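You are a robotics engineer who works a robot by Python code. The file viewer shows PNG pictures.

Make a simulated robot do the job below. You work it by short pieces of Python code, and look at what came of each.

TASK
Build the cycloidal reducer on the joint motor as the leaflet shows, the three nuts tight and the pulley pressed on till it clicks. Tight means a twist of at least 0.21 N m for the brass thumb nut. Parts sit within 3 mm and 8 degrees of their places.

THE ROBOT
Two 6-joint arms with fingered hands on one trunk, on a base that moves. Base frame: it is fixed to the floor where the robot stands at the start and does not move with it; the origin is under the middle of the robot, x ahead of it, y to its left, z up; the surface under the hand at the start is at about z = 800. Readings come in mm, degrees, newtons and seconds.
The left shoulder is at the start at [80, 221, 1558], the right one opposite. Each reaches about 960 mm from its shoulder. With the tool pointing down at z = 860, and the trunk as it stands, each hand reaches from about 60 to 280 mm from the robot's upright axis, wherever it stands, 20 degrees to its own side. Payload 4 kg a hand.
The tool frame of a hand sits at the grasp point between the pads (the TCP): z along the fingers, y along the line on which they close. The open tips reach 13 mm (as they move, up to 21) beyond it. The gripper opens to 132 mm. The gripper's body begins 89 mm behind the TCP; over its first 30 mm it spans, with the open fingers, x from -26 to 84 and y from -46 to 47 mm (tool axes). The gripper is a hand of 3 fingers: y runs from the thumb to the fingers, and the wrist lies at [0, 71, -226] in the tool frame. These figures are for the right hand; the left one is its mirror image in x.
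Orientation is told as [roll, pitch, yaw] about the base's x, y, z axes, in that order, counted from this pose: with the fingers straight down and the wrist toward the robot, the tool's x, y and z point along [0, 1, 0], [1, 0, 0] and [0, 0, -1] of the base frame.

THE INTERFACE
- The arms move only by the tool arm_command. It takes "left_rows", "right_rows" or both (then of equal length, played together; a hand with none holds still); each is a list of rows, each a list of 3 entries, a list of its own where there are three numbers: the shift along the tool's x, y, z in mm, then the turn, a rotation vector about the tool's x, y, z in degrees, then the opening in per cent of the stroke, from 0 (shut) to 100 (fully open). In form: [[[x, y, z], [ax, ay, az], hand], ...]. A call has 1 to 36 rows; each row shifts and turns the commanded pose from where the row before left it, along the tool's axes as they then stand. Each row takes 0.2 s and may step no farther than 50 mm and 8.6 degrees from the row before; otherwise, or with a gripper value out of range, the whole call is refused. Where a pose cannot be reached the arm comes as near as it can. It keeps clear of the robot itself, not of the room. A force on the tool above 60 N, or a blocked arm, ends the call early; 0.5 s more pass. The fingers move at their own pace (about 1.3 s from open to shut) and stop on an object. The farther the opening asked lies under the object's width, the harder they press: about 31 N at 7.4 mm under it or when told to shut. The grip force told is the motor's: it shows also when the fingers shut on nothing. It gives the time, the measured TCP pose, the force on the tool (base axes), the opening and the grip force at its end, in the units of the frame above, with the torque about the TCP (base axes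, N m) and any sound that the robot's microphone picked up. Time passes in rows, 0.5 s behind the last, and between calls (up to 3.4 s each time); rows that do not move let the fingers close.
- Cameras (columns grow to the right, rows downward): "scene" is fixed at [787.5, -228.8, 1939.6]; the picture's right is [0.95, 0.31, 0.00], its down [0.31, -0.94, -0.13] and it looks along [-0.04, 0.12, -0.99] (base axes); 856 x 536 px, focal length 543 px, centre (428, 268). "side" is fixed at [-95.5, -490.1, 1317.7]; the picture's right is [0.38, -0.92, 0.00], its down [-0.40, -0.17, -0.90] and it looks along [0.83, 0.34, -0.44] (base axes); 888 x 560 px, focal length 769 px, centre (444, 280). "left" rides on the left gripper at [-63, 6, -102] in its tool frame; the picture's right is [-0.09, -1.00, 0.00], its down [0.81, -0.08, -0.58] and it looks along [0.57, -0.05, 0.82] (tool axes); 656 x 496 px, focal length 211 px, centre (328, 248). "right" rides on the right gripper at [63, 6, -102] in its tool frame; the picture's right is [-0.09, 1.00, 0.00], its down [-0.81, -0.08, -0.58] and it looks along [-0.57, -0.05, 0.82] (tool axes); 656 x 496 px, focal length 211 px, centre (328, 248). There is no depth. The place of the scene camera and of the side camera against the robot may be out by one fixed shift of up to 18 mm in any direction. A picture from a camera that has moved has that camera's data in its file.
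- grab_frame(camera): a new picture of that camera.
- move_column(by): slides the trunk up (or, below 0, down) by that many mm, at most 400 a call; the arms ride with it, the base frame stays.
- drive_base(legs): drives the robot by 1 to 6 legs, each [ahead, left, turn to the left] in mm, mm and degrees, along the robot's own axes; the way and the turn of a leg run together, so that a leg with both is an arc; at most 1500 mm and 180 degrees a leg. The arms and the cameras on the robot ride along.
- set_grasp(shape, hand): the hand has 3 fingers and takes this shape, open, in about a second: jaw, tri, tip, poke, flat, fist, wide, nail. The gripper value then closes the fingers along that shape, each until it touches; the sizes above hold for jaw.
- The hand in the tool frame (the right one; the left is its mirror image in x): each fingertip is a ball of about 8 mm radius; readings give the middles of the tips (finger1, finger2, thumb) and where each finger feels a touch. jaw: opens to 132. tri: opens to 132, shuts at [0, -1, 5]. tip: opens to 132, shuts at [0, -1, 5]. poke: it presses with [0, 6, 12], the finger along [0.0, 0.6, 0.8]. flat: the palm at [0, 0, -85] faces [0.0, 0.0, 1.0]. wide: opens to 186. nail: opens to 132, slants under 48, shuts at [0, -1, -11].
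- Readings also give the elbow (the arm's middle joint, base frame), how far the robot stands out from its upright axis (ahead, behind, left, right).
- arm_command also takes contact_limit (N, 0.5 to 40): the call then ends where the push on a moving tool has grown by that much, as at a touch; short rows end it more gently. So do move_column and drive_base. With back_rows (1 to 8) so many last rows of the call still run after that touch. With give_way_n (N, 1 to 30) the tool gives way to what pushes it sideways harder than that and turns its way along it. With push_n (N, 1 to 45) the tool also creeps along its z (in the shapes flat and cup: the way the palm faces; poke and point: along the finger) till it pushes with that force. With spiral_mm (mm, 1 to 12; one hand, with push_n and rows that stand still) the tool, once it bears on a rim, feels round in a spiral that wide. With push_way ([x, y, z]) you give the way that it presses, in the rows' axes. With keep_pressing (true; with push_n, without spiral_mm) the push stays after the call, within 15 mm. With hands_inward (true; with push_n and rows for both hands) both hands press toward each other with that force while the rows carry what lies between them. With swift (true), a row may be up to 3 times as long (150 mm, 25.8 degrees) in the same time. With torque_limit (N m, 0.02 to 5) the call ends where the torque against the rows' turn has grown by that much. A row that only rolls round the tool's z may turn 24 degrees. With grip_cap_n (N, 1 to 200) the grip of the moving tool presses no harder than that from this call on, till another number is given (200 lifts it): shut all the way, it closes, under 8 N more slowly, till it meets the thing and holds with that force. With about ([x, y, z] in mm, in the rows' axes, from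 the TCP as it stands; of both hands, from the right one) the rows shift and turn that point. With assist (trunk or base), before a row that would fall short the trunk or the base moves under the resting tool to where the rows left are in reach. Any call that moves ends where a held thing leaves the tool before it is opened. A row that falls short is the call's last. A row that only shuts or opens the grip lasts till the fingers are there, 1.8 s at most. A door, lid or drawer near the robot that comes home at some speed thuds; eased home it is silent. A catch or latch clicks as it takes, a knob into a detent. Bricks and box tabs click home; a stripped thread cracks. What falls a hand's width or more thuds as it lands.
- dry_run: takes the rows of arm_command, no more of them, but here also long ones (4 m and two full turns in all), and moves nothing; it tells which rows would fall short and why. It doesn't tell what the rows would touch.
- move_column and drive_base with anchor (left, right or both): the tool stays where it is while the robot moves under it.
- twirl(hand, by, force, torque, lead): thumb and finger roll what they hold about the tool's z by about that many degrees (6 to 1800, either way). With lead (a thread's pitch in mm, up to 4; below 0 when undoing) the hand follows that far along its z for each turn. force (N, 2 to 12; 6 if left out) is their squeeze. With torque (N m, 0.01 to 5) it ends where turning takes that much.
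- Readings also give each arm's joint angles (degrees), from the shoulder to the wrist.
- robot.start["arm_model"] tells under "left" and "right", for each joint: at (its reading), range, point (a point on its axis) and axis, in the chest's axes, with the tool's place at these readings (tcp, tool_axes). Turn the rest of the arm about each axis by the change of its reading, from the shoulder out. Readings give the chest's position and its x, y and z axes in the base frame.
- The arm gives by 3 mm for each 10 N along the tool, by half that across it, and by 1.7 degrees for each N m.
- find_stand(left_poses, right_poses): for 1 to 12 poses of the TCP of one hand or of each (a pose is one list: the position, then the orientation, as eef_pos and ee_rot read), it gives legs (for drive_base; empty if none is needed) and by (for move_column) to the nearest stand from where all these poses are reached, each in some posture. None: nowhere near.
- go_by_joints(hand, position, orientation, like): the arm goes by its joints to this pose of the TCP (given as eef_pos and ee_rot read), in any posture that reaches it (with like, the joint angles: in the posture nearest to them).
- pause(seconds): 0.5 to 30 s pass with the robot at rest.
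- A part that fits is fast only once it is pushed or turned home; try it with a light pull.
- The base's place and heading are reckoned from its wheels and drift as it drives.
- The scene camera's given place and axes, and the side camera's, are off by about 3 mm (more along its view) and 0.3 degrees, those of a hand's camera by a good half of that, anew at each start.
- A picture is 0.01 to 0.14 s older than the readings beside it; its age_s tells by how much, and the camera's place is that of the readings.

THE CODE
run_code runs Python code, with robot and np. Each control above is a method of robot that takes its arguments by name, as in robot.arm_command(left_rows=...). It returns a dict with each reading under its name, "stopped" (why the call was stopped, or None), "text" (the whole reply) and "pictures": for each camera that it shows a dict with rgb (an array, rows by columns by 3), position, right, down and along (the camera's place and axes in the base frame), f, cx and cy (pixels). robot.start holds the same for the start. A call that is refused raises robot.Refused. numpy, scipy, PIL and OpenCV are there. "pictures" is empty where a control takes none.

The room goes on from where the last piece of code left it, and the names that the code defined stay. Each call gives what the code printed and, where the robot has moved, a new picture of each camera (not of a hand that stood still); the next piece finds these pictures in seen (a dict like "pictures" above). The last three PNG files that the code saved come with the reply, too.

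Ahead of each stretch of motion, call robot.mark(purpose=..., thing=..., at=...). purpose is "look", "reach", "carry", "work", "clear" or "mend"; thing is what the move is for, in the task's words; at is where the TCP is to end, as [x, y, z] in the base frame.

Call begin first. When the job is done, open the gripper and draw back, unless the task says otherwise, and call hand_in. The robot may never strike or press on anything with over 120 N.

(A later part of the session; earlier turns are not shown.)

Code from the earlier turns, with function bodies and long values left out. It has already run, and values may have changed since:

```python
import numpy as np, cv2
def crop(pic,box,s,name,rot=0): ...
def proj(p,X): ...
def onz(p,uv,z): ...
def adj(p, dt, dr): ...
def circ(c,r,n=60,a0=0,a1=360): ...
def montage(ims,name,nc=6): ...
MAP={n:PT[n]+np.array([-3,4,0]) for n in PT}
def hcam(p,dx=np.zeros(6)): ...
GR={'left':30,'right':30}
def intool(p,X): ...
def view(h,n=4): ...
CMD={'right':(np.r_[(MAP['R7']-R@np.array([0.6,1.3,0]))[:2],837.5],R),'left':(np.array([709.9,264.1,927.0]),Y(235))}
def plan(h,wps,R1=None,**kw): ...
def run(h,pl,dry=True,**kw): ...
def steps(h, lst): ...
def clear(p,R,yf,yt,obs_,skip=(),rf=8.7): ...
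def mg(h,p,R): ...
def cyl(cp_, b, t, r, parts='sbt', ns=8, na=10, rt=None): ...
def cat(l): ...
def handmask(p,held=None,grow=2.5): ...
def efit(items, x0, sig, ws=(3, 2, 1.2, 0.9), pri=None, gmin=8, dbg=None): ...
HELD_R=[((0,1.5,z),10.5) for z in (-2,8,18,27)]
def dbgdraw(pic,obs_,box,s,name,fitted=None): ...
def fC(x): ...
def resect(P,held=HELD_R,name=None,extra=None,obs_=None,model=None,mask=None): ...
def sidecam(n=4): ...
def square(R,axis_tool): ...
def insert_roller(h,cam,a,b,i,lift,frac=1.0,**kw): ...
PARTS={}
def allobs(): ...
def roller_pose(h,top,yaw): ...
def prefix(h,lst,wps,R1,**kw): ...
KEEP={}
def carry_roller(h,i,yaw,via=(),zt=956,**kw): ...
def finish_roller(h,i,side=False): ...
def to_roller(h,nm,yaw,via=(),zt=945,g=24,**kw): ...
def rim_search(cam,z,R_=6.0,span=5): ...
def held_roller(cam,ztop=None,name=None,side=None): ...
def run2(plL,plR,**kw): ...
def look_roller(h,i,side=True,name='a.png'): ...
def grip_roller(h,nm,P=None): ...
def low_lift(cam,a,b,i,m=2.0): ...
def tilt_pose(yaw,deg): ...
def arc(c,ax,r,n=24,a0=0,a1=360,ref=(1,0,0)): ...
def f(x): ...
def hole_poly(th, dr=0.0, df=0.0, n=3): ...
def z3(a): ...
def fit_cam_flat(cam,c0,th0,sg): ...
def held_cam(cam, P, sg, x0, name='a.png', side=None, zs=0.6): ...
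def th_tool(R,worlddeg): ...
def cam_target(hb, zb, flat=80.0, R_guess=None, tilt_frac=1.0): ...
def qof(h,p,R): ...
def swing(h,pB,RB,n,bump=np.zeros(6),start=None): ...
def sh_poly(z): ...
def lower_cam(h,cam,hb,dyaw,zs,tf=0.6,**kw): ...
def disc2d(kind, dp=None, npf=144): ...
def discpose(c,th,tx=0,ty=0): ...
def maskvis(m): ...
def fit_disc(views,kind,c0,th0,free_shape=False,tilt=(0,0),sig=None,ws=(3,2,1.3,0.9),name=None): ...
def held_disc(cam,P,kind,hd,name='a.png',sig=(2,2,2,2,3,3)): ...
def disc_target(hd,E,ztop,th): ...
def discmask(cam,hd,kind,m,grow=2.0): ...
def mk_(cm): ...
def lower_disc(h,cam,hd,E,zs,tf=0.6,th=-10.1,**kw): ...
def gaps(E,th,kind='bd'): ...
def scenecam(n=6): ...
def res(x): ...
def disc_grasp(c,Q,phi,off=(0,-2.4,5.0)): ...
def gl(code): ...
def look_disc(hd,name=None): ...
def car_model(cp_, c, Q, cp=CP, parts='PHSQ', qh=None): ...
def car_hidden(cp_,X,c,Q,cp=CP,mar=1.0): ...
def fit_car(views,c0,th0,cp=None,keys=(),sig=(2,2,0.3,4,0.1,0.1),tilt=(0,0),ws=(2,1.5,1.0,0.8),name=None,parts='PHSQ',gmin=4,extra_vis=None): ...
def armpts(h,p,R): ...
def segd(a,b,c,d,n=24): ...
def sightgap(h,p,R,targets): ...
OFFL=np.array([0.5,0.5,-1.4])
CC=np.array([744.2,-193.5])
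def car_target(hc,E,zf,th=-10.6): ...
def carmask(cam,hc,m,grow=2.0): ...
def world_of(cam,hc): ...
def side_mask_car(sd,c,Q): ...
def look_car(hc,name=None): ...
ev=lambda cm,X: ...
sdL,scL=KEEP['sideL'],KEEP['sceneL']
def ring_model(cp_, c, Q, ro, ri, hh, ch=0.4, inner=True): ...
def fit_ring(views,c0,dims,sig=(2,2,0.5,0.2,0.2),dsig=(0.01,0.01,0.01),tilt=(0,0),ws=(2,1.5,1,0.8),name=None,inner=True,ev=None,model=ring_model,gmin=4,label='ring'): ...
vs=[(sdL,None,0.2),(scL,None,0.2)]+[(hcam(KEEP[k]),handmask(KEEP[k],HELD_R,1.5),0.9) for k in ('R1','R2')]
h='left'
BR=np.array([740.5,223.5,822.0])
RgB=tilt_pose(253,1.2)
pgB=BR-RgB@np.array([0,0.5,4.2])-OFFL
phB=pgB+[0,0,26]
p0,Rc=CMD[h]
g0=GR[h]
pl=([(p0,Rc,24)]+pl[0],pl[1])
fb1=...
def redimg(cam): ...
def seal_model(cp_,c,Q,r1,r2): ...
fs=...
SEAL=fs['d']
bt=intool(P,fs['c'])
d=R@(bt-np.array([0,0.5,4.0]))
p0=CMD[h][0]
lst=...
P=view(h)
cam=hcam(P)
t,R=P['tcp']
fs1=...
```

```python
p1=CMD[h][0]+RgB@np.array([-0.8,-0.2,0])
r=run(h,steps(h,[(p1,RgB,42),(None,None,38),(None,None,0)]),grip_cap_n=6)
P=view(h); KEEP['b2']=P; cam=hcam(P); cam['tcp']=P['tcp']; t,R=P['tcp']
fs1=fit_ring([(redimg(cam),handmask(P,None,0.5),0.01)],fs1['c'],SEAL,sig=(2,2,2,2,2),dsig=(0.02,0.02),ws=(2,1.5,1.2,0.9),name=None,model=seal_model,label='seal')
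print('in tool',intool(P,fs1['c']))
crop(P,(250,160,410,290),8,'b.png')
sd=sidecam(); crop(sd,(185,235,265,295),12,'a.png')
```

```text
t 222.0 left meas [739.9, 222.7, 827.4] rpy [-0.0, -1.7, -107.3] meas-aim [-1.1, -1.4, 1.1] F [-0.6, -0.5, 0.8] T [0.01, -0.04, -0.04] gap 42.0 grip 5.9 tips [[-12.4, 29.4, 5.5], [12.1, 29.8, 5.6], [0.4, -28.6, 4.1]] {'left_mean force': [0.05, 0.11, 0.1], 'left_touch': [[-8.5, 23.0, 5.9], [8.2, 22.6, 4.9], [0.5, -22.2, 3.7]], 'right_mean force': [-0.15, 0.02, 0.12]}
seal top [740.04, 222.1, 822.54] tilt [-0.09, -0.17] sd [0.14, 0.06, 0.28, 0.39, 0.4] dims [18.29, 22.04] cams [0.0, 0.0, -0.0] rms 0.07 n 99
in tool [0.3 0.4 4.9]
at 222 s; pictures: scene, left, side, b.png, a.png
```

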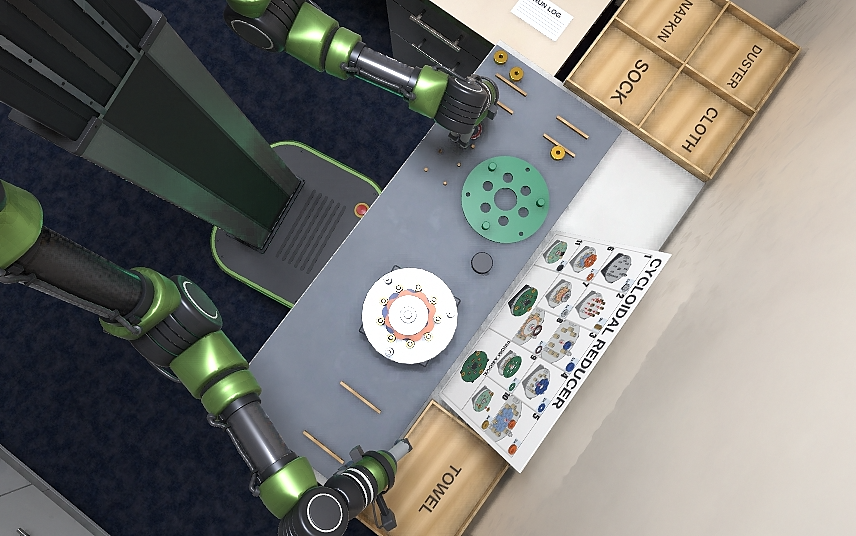

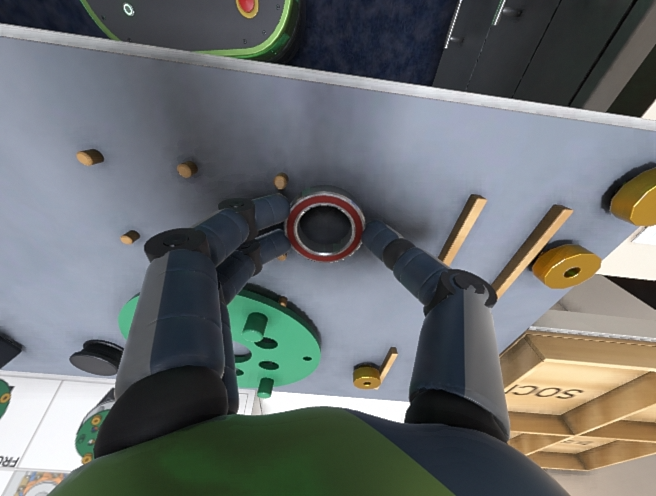

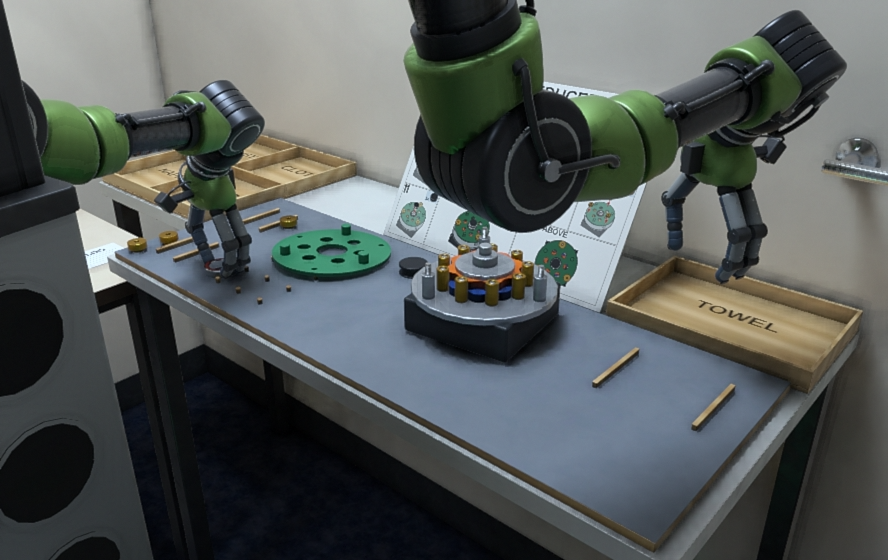

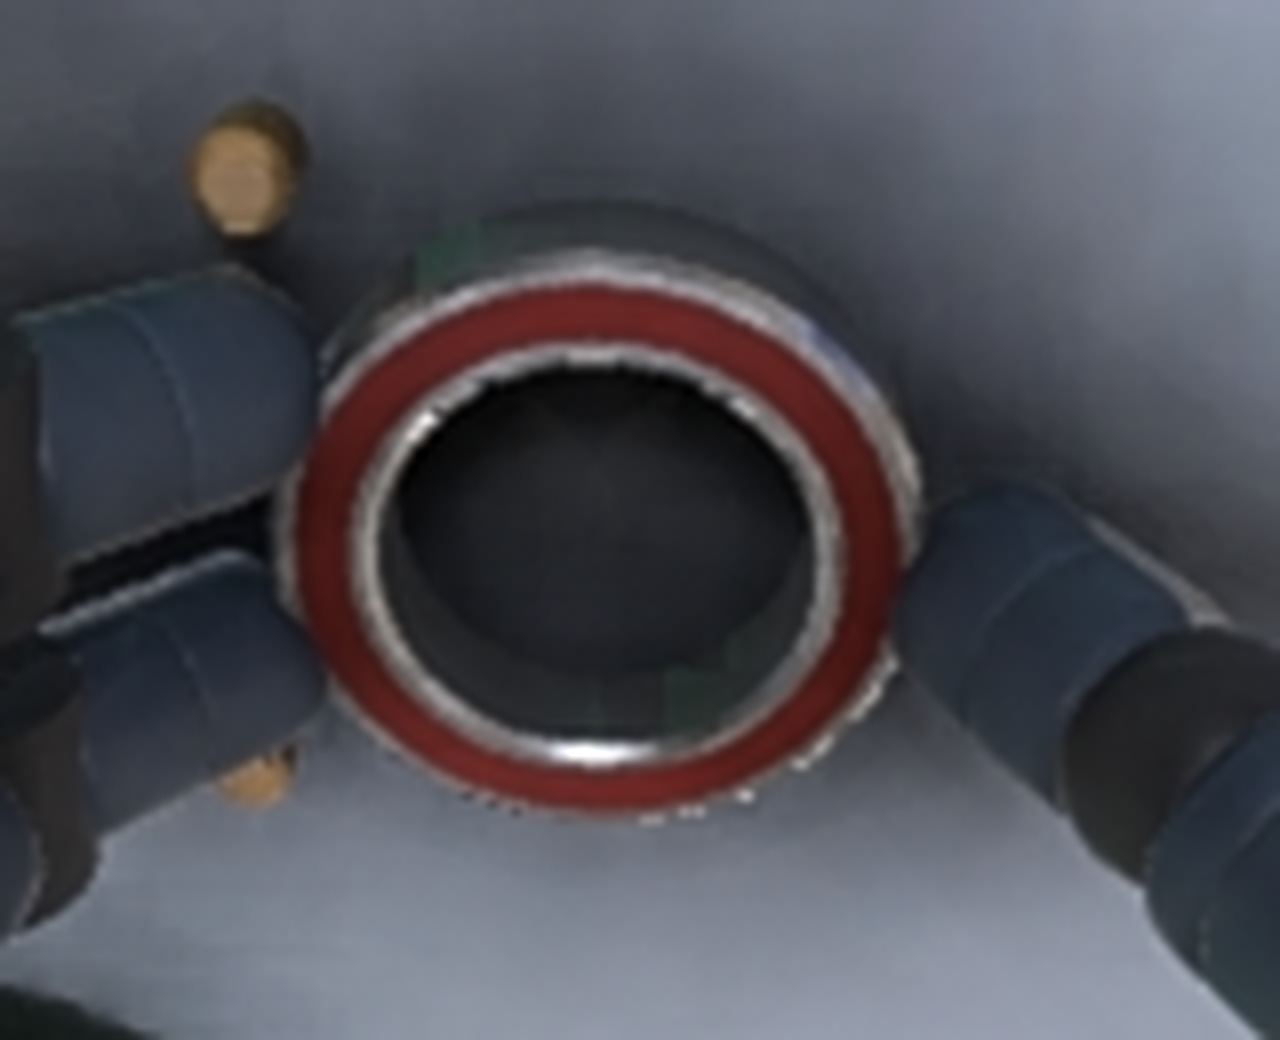

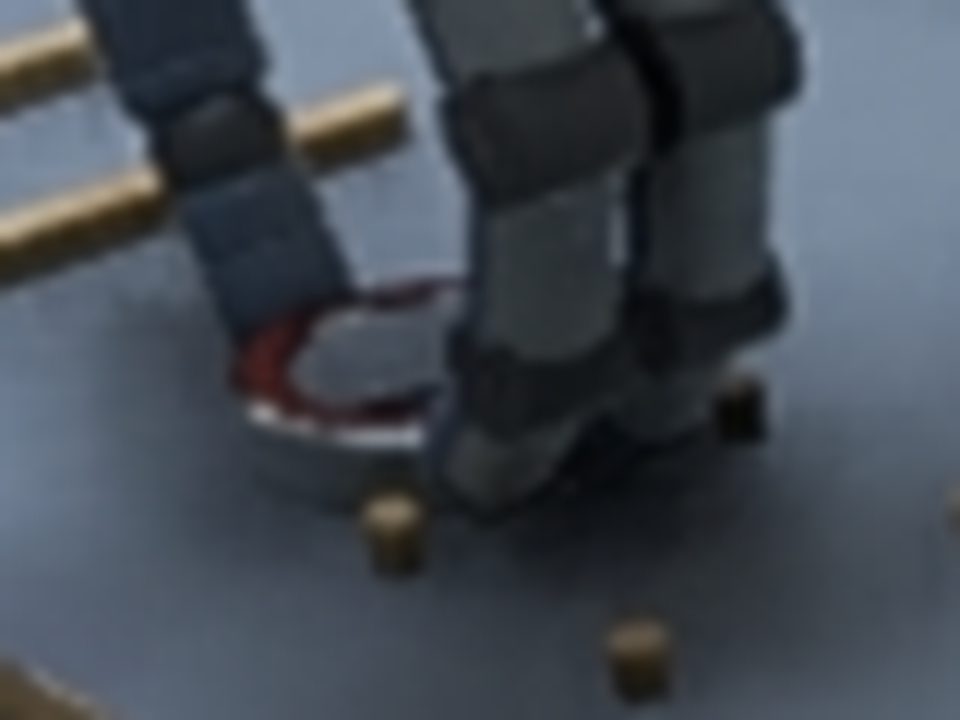

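```python
t,R=P['tcp']; hb_=dict(c=np.array([-0.2,0.35,4.0]),Q=R.T@fs1['Q'])
CH=np.array([743.9,-194.0])
Rt=tilt_pose(216,1.5); pt=np.r_[CH,915.0+12]-Rt@hb_['c']-OFFL
p0=CMD[h][0]; zc=pt[2]+26
pl=plan(h,[np.r_[p0[:2],880],np.r_[pt[:2]+(p0[:2]-pt[:2])*0.35,zc],np.r_[pt[:2],zc],pt],Rt,fillet=[30,60,14],rot_win=(0.15,0.8),vmax=220,acc=240)
for p,R,g in pl[0]:
    Xd=p+(hb_['c']+circ([0,0,12],24,24))@R.T
    dmin=min((round(np.hypot(np.maximum(np.linalg.norm(Xd[:,:2]-c,axis=1)-r_,0),np.maximum(Xd[:,2]-z1,0)).min(),1),nm) for c,r_,z0,z1,nm in allobs()+[(CC,8,900,923,'cshaft')])
    print(np.round(p,1),round(g),'mg %.1f'%mg(h,p,R),dmin,clear(p,R,30,-29,allobs()))
robot.mark(purpose='carry',thing='bearing',at=[float(x) for x in pt-[0,0,16]])
r=run(h,pl)
P=view(h); KEEP['b3']=P
crop(P,(230,130,430,300),7,'b.png')
sd=sidecam(10); crop(sd,(435,205,545,305),10,'a.png')
```

```text
[741.  224.1 830.7] 0 mg 36.8 (np.float64(55.4), 'cov') (np.float64(41.88850997438729), 'cov')
[741.  224.1 843.3] 0 mg 35.2 (np.float64(55.4), 'cov') (np.float64(45.798411376612634), 'cov')
[741.1 221.8 862.6] 0 mg 32.7 (np.float64(57.6), 'cov') (np.float64(54.092821096894454), 'cov')
[741.2 205.4 881.8] 0 mg 29.8 (np.float64(58.2), 'cov') (np.float64(59.59862113991741), 'cov')
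[741.4 177.  893.6] 0 mg 26.9 (np.float64(55.4), 'k1') (np.float64(62.51424984149814), 'cov')
[741.6 143.5 903.2] 0 mg 24.0 (np.float64(60.1), 'k1') (np.float64(68.38179480820911), 'k1')
[741.8 107.1 913.7] 0 mg 21.2 (np.float64(71.4), 'cov') (np.float64(75.68313124216634), 'cov')
[742.1  68.7 924.8] 0 mg 18.6 (np.float64(82.4), 'cov') (np.float64(85.71836355242486), 'cov')
[742.4  29.4 936.1] 0 mg 16.3 (np.float64(95.6), 'cov') (np.float64(97.99959941713915), 'cov')
[742.6 -10.1 946.9] 0 mg 14.5 (np.float64(89.3), 'motor') (np.float64(85.1738672943904), 'motor')
[742.9 -49.4 953.9] 0 mg 13.7 (np.float64(69.2), 'q1') (np.float64(64.72902888308141), 'q1')
[743.2 -87.2 957.4] 0 mg 13.7 (np.float64(47.7), 'q1') (np.float64(49.351081401528745), 'q1')
[ 743.4 -122.   958.4] 0 mg 14.3 (np.float64(44.2), 'cshaft') (np.float64(40.25830708540414), 't0')
[ 743.6 -152.8  958.4] 0 mg 15.1 (np.float64(21.5), 'cshaft') (np.float64(42.39920590790386), 't0')
[ 743.8 -178.5  958.4] 0 mg 15.5 (np.float64(19.8), 'cshaft') (np.float64(47.58060149701545), 'q2')
[ 743.9 -193.9  949.3] 0 mg 16.7 (np.float64(17.6), 'cshaft') (np.float64(40.54210464502562), 'q6')
[ 743.9 -194.4  936.8] 0 mg 18.3 (np.float64(14.4), 'cshaft') (np.float64(28.674749554355817), 'q6')
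[ 743.9 -194.4  932.4] 0 mg 18.9 (np.float64(14.4), 'cshaft') (np.float64(24.685203624691862), 'q6')
t 226.4 left meas [740.5, -196.5, 934.3] rpy [0.4, -1.5, -144.1] meas-aim [-3.4, -2.1, 1.9] F [-0.2, -0.2, -0.9] T [0.0, -0.06, -0.01] gap 41.8 grip 5.8 tips [[-12.4, 29.4, 5.5], [12.1, 28.7, 4.7], [0.4, -28.6, 4.1]] {'left_touch': [[-8.6, 23.0, 5.2], [9.2, 22.8, 4.9], [-0.3, -22.2, 4.5]]}
at 226 s; pictures: scene, left, side, b.png, a.png
```

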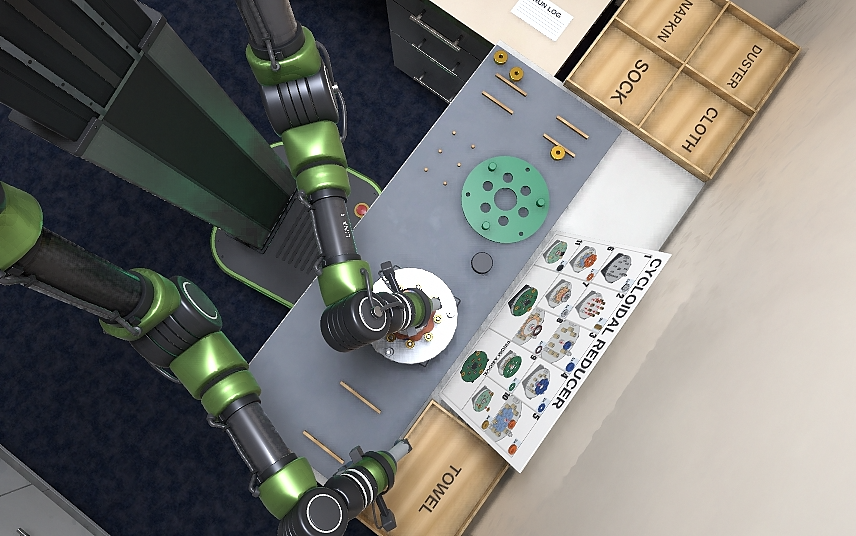

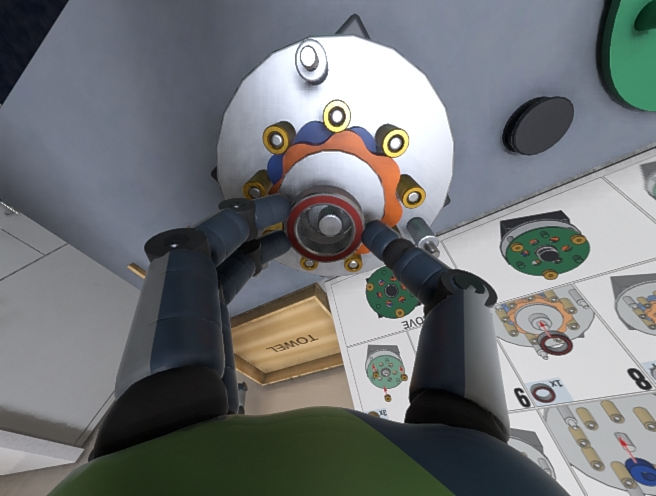

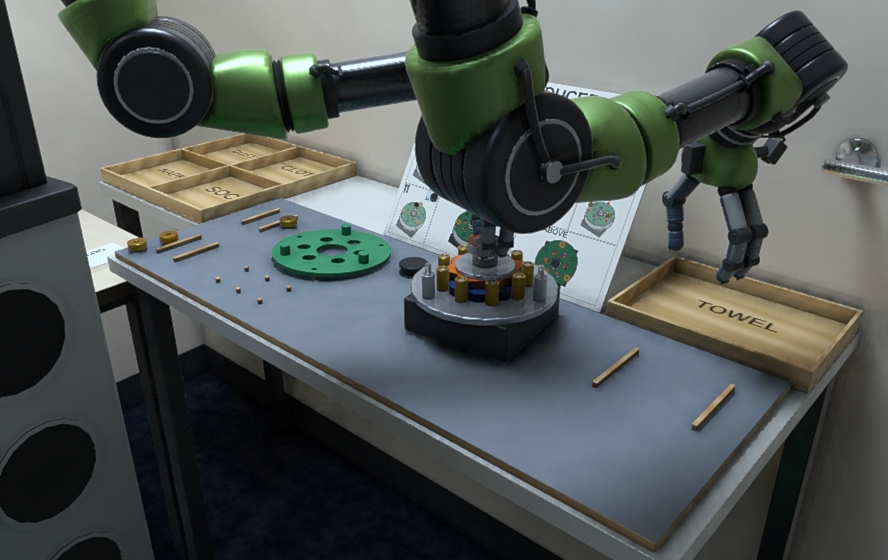

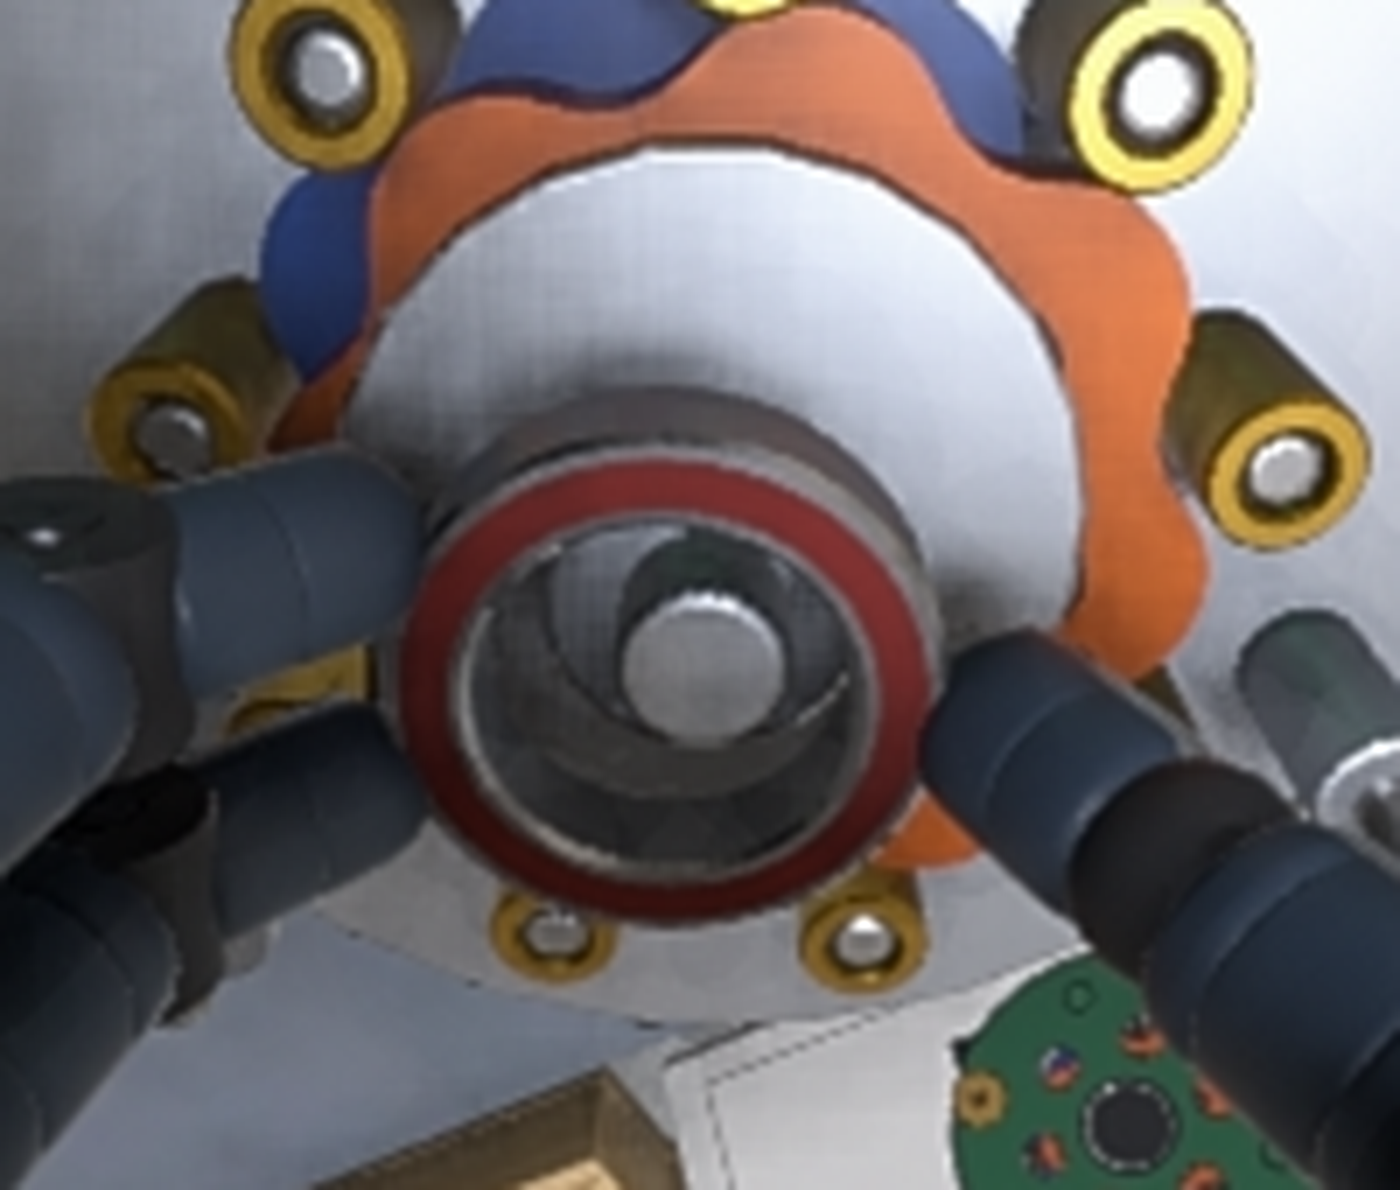

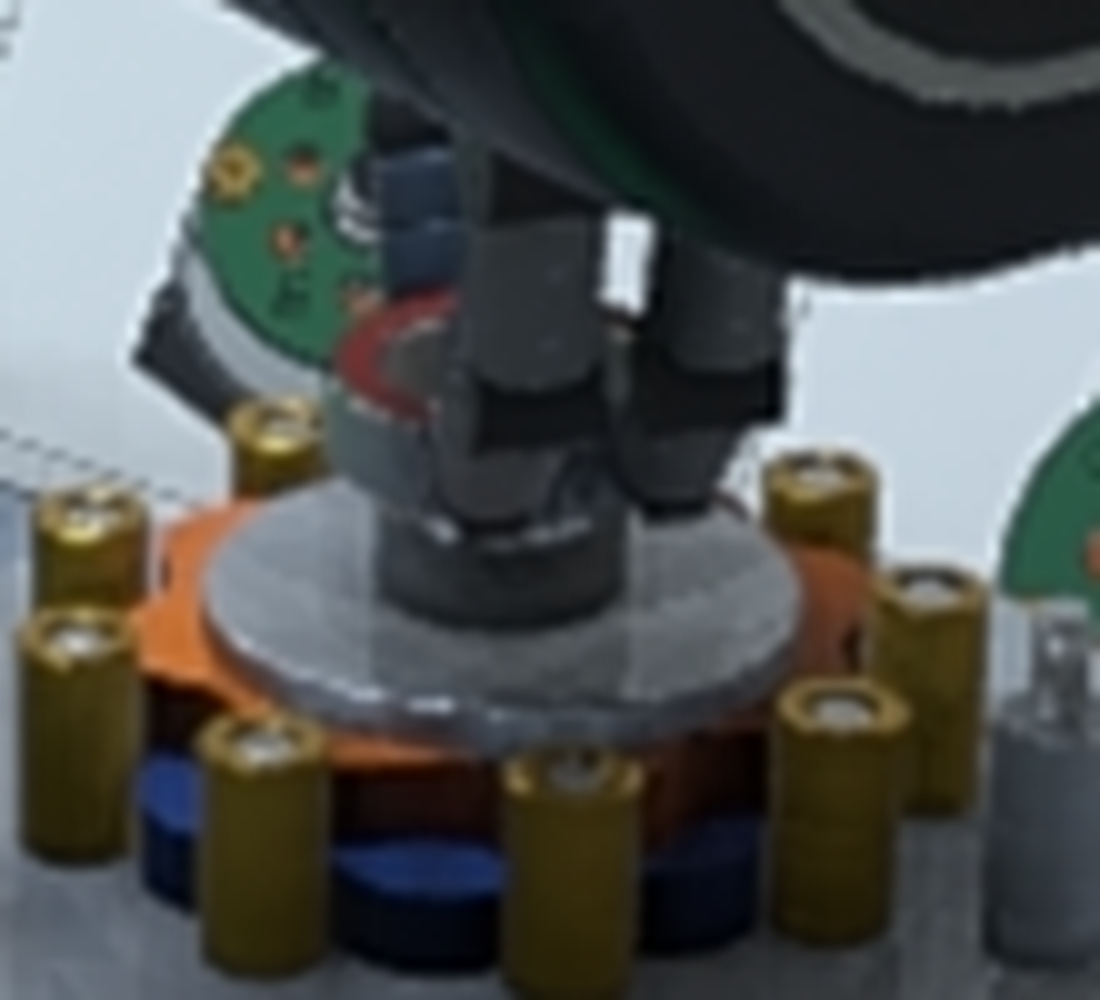

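```python
def ringmask(cam,c_t,ro,hh,m,grow=2):
    t,R=cam['tcp']
    cv2.fillConvexPoly(m,cv2.convexHull(np.vstack([proj(cam,t+(c_t+circ([0,0,z],ro+grow,32))@R.T) for z in (0,hh)]).astype(np.int32)),1); return m
def look_brg(c_t,names=('a.png','b.png')):
    P=view(h); cam=hcam(P); cam['tcp']=P['tcp']
    m=ringmask(cam,c_t,24,12,handmask(P,None))
    m2=m.copy(); cv2.fillConvexPoly(m2,proj(cam,circ(np.r_[CH,897.8],39,32)).astype(np.int32),1)
    cam=resect(P,mask=m2); t,R=cam['tcp']
    sd=sidecam(8); ms=np.ones(sd['rgb'].shape[:2],np.uint8); u,v=proj(sd,t+R@c_t); ms[int(v-12):int(v+12),int(u-22):int(u-5)]=0
    fs=fit_ring([(redimg(cam),handmask(P,None,0.5),0.05),(redimg(sd),ms,0.1)],t+R@c_t,SEAL,sig=(2,2,2,2,2),dsig=(0.3,0.3),ws=(2,1.5,1.2,0.9),name=names[0],model=seal_model,label='seal')
    print('in tool',np.round(R.T@(fs['c']-t),2))
    def sh_model(cp_,c,Q,r1,r2):
        return cat([cyl(cp_,c-[0,0,11.9],c-[0,0,0.6],r1,'st',4,20),cyl(cp_,c-[0,0,31.2],c-[0,0,25.2],r2,'b',2,40)])
    mm=m.copy(); cv2.fillConvexPoly(mm,proj(cam,circ(fs['c'],14.5,32)).astype(np.int32),0)
    def ev(cm,X): return (X[:,2]>905)|(m[tuple(np.clip(proj(cm,X),0,[655,495]).astype(int).T[::-1])]==0)
    f_=fit_ring([(cam,mm,0.01)],np.r_[CH,922.5],(7.85,37.4),sig=(1,1,0.1,0.05,0.05),dsig=(0.2,0.2),ws=(2,1.3,0.9),name=names[1],model=sh_model,ev=ev,label='shaft')
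    bot=fs['c']-12*fs['Q'][:,2]; print('bearing bottom',np.round(bot,2),'off',np.round(bot[:2]-f_['c'][:2],2))
    return P,cam,fs,f_
P,cam,fs2,fsh=look_brg(np.array([0.1,0.35,4.6]))
```

```text
resect [0.97, -0.01, -1.38, 0.01, 0.05, 0.02, -0.09, -0.19] sd [0.21, 0.21, 0.19] rms 0.19 n 230 tcp [741.38, -196.45, 932.86] rpy [0.34, -1.49, -144.11] tcp-cmd [-2.51, -2.06, 0.47]
seal top [741.04, -196.66, 928.64] tilt [0.16, -0.18] sd [0.11, 0.12, 0.22, 0.39, 0.36] dims [18.06, 22.05] cams [-0.0, 0.0, 0.0, 0.0, -0.0, -0.0] rms 0.13 n 136
in tool [-0.1  0.3  4.2]
shaft top [743.97, -194.87, 922.48] tilt [0.0, 0.0] sd [0.11, 0.12, 0.1, 0.05, 0.05] dims [7.13, 37.33] cams [-0.0, 0.0, 0.0] rms 0.23 n 68
bearing bottom [ 741.1 -196.6  916.6] off [-2.9 -1.8]
at 226 s; pictures: a.png, b.png
```

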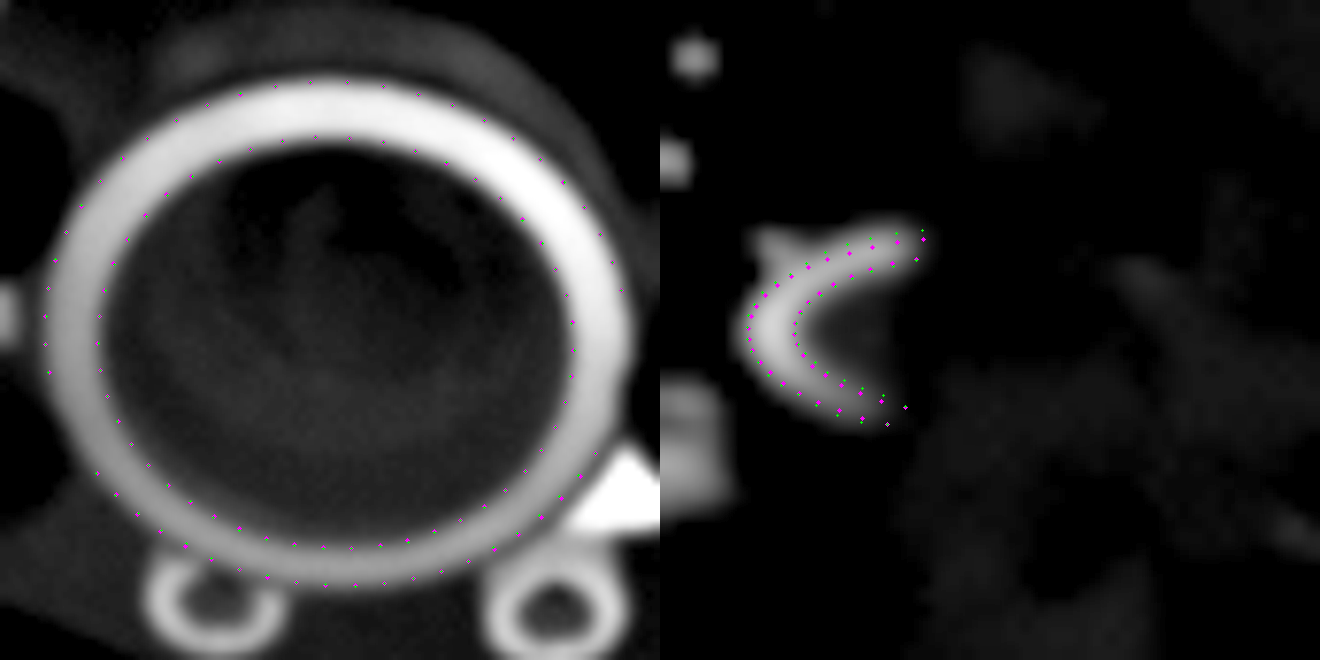

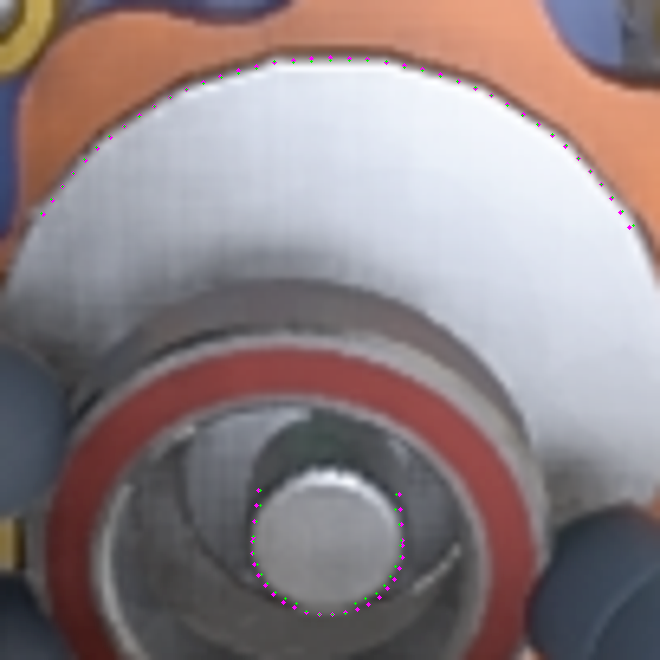

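```python
def carrier_top(cam,P,fs,name=None):
    t,R=cam['tcp']; c_t=R.T@(fs['c']-t); m=ringmask(cam,c_t,24,12,handmask(P,None))
    mm=m.copy(); cv2.fillConvexPoly(mm,proj(cam,circ(fs['c'],14.5,32)).astype(np.int32),0)
    def ev(cm,X): return (X[:,2]>905)|(m[tuple(np.clip(proj(cm,X),0,[655,495]).astype(int).T[::-1])]==0)
    a_=fit_ring([(cam,mm,0.01)],np.r_[CH,922.5],(7.1,),sig=(1,1,0.1,0.05,0.05),dsig=(0.3,),ws=(1.6,1.2,0.9),model=lambda cp_,c,Q,r1:arc(c-[0,0,0.3],(0,0,1),r1,32),ev=ev,label='shaft',name=name)
    b_=fit_ring([(cam,mm,0.01)],np.r_[CH,897.8],(36.9,),sig=(1,1,0.1,0.05,0.05),dsig=(0.4,),ws=(1.2,1.0,0.9),model=lambda cp_,c,Q,r1:arc(c-[0,0,0.3],(0,0,1),r1,90),ev=ev,label='plate')
    return a_,b_
a_,b_=carrier_top(cam,P,fs2,'a.png')
CH=np.array([743.8,-194.35])*0.5+0.5*a_['c'][:2]; print(CH)
bot=fs2['c']-12*fs2['Q'][:,2]; p0,Rc=CMD[h]
dxy=CH-bot[:2]
r=run(h,steps(h,[(p0+np.r_[dxy*s,-z],Rc,0) for s,z in ((0.45,0.5),(0.9,1.6),(1,3.0),(1,4.0))]),contact_limit=2.5)
P,cam,fs2,fsh=look_brg(np.array([-0.1,0.3,4.2]),names=(None,None)); a_,b_=carrier_top(cam,P,fs2)
crop(P,(230,130,430,300),7,'b.png')
```

```text
shaft top [743.19, -194.08, 922.5] tilt [0.0, 0.0] sd [0.09, 0.09, 0.1, 0.05, 0.05] dims [7.06] cams [0.0, 0.0, 0.0] rms 0.13 n 31
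plate top [743.02, -193.7, 897.79] tilt [0.0, 0.0] sd [0.11, 0.16, 0.1, 0.05, 0.05] dims [36.75] cams [0.0, -0.0, 0.0] rms 0.14 n 42
[ 743.5 -194.2]
t 227.5 left meas [743.6, -192.6, 931.0] rpy [0.4, -1.5, -144.1] meas-aim [-2.7, -0.7, 2.6] F [0.1, 0.5, -0.7] T [-0.03, 0.0, 0.01] gap 41.8 grip 5.8 tips [[-12.4, 29.4, 5.5], [12.1, 28.7, 4.7], [0.4, -28.6, 4.1]] {'left_touch': [[-9.0, 23.4, 4.6], [9.1, 23.3, 5.8], [-0.5, -22.4, 3.6]]}
resect [0.79, -0.6, -0.59, 0.04, 0.03, -0.06, -0.1, -0.16] sd [0.21, 0.21, 0.18] rms 0.18 n 225 tcp [744.3, -193.22, 930.36] rpy [0.31, -1.5, -144.12] tcp-cmd [-2.0, -1.23, 1.97]
seal top [743.89, -193.37, 926.26] tilt [0.42, -0.16] sd [0.11, 0.12, 0.22, 0.39, 0.37] dims [18.05, 22.02] cams [-0.0, 0.0, 0.0, 0.0, -0.0, -0.0] rms 0.13 n 134
in tool [-0.1  0.3  4.1]
shaft top [743.82, -194.74, 922.46] tilt [0.0, 0.0] sd [0.1, 0.13, 0.1, 0.05, 0.05] dims [7.05, 37.16] cams [-0.0, 0.0, 0.0] rms 0.22 n 65
bearing bottom [ 743.9 -193.3  914.3] off [0.1 1.5]
shaft top [743.39, -194.16, 922.5] tilt [0.0, 0.0] sd [0.09, 0.09, 0.1, 0.05, 0.05] dims [7.12] cams [0.0, -0.0, 0.0] rms 0.13 n 32
plate top [743.02, -193.6, 897.79] tilt [0.0, 0.0] sd [0.11, 0.18, 0.1, 0.05, 0.05] dims [36.71] cams [0.0, -0.0, 0.0] rms 0.14 n 40
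at 228 s; pictures: scene, left, side, a.png, b.png
```

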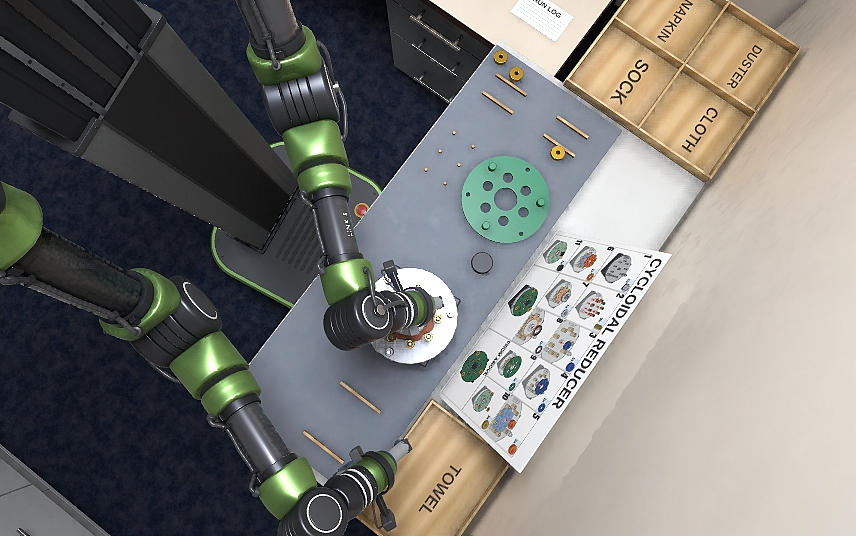

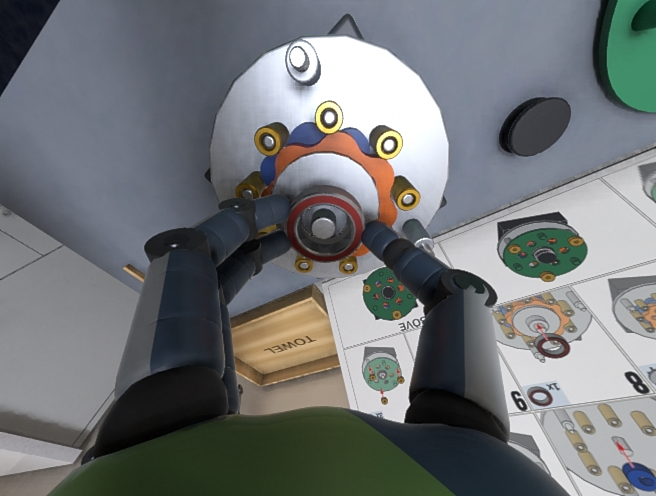

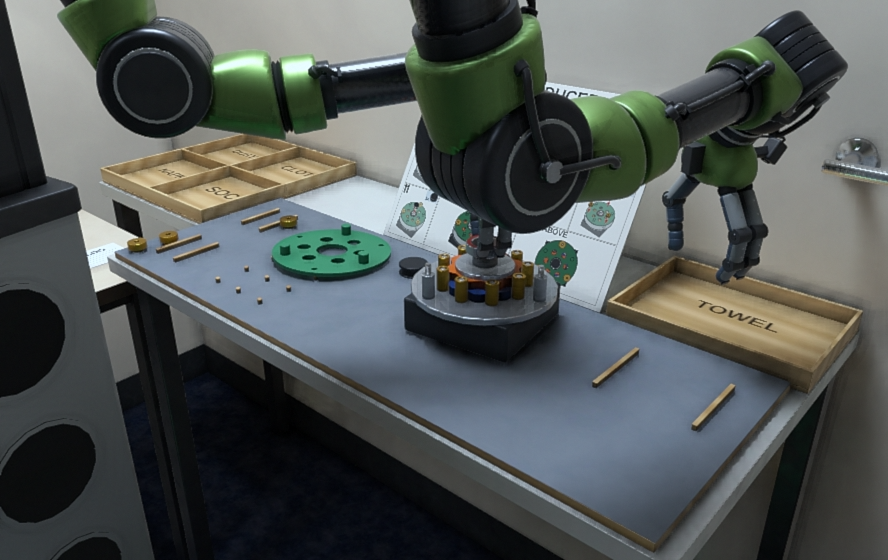

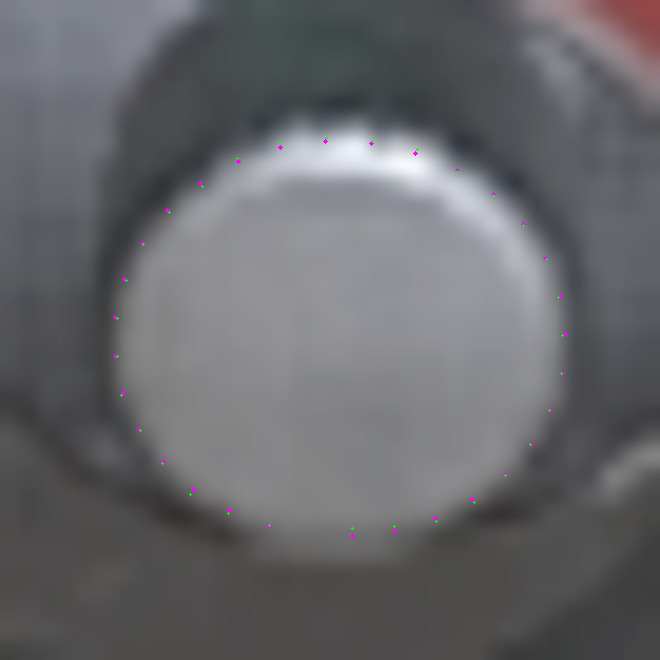

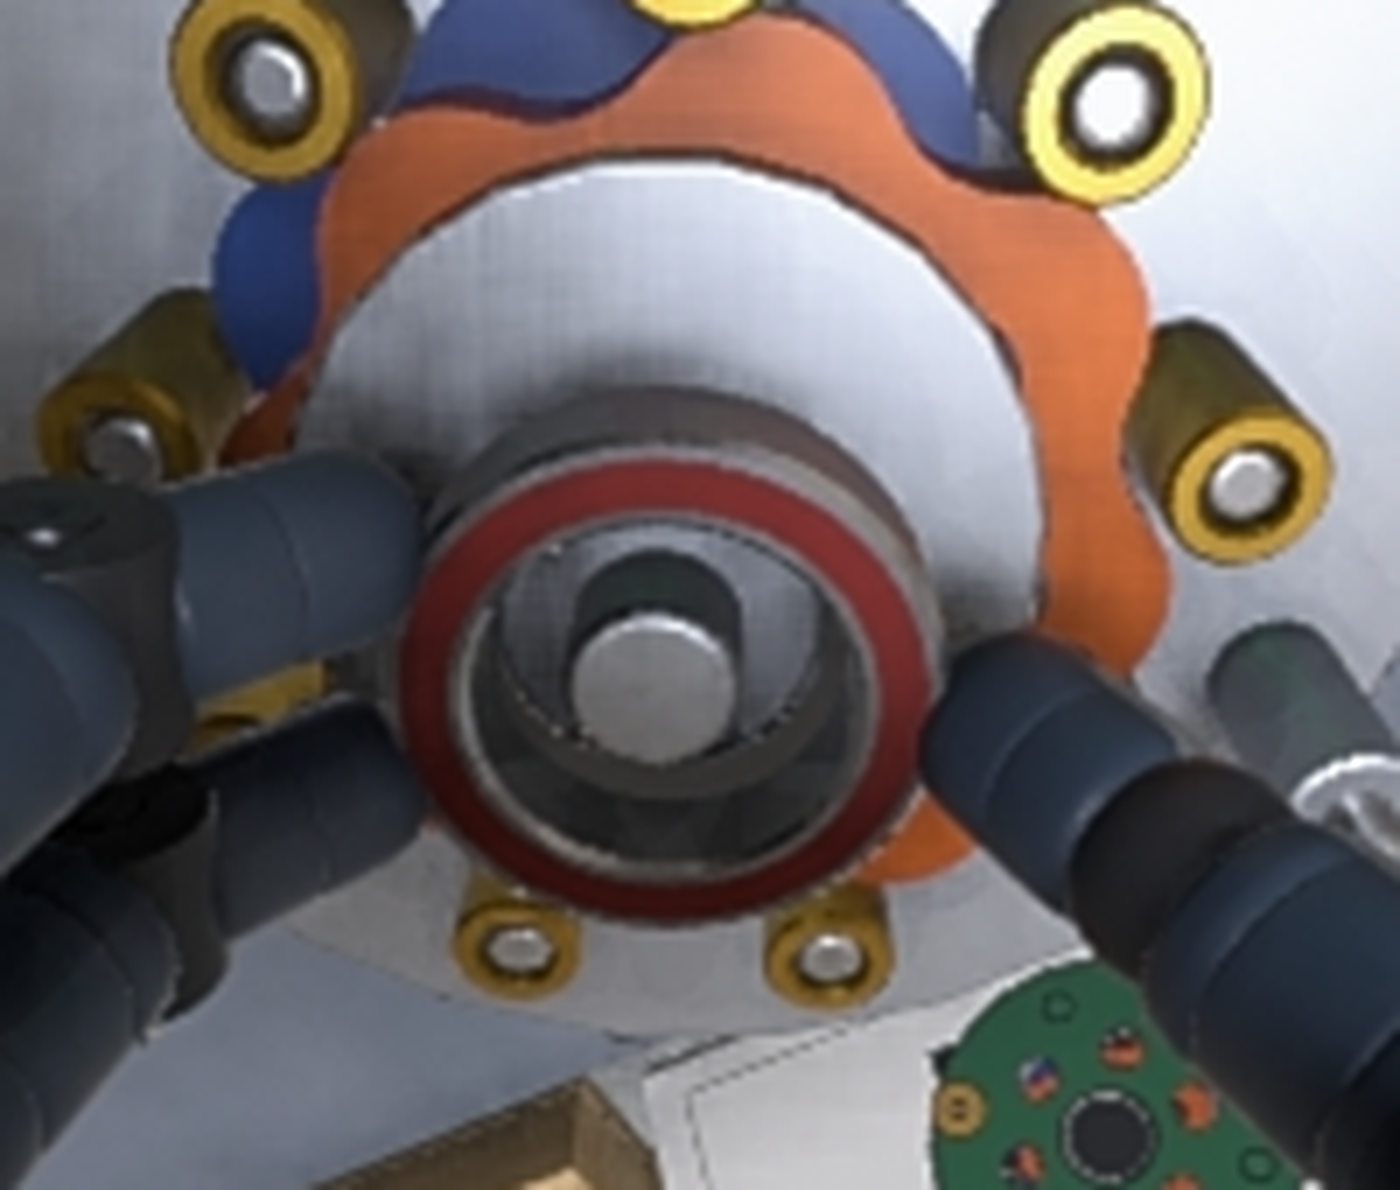

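```python
CH=np.array([743.35,-194.1]); bot=fs2['c']-12*fs2['Q'][:,2]; p0,Rc=CMD[h]; dxy=CH-bot[:2]
lst=[(p0+np.r_[dxy*s,z-bot[2]],Rc,0) for s,z in ((0.7,913.3),(1,912),(1,910.7),(1,909.3),(1,907.3),(1,905),(1,902.6),(1,900.5),(1,899.0))]
r=run(h,steps(h,lst),contact_limit=2.5)
P,cam,fs2,fsh=look_brg(np.array([-0.1,0.3,4.2]),names=(None,None))
crop(P,(230,130,430,300),7,'b.png'); sd=sidecam(10); crop(sd,(435,205,545,305),10,'a.png')
```

```text
t 229.8 left meas [742.2, -193.9, 916.2] rpy [0.4, -1.5, -144.1] meas-aim [-3.5, -1.0, 3.1] F [1.0, 0.5, -0.1] T [0.0, 0.01, 0.01] gap 39.6 grip 6.2 tips [[-11.8, 27.4, 4.4], [12.7, 27.5, 4.7], [0.7, -28.3, 3.9]] {'left_touch': [[-8.4, 24.1, 5.3], [9.9, 23.0, 5.9], [-0.1, -23.3, 4.0]]}
resect [1.71, 0.55, -1.02, 0.05, 0.01, -0.1, -0.06, -0.12] sd [0.19, 0.18, 0.16] rms 0.19 n 219 tcp [743.84, -193.29, 915.12] rpy [0.31, -1.51, -144.15] tcp-cmd [-1.88, -0.49, 1.99]
seal top [743.5, -193.68, 909.64] tilt [-0.09, -1.16] sd [0.11, 0.13, 0.23, 0.41, 0.38] dims [18.09, 22.04] cams [-0.0, 0.0, 0.0, 0.0, -0.0, -0.0] rms 0.11 n 129
in tool [0.1 0.4 5.5]
shaft top [744.28, -194.82, 922.51] tilt [0.0, 0.0] sd [0.14, 0.17, 0.1, 0.05, 0.05] dims [7.54, 37.55] cams [-0.0, 0.0, -0.0] rms 0.24 n 53
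bearing bottom [ 743.7 -193.7  897.6] off [-0.5  1.1]
at 230 s; pictures: scene, left, side, b.png, a.png
```

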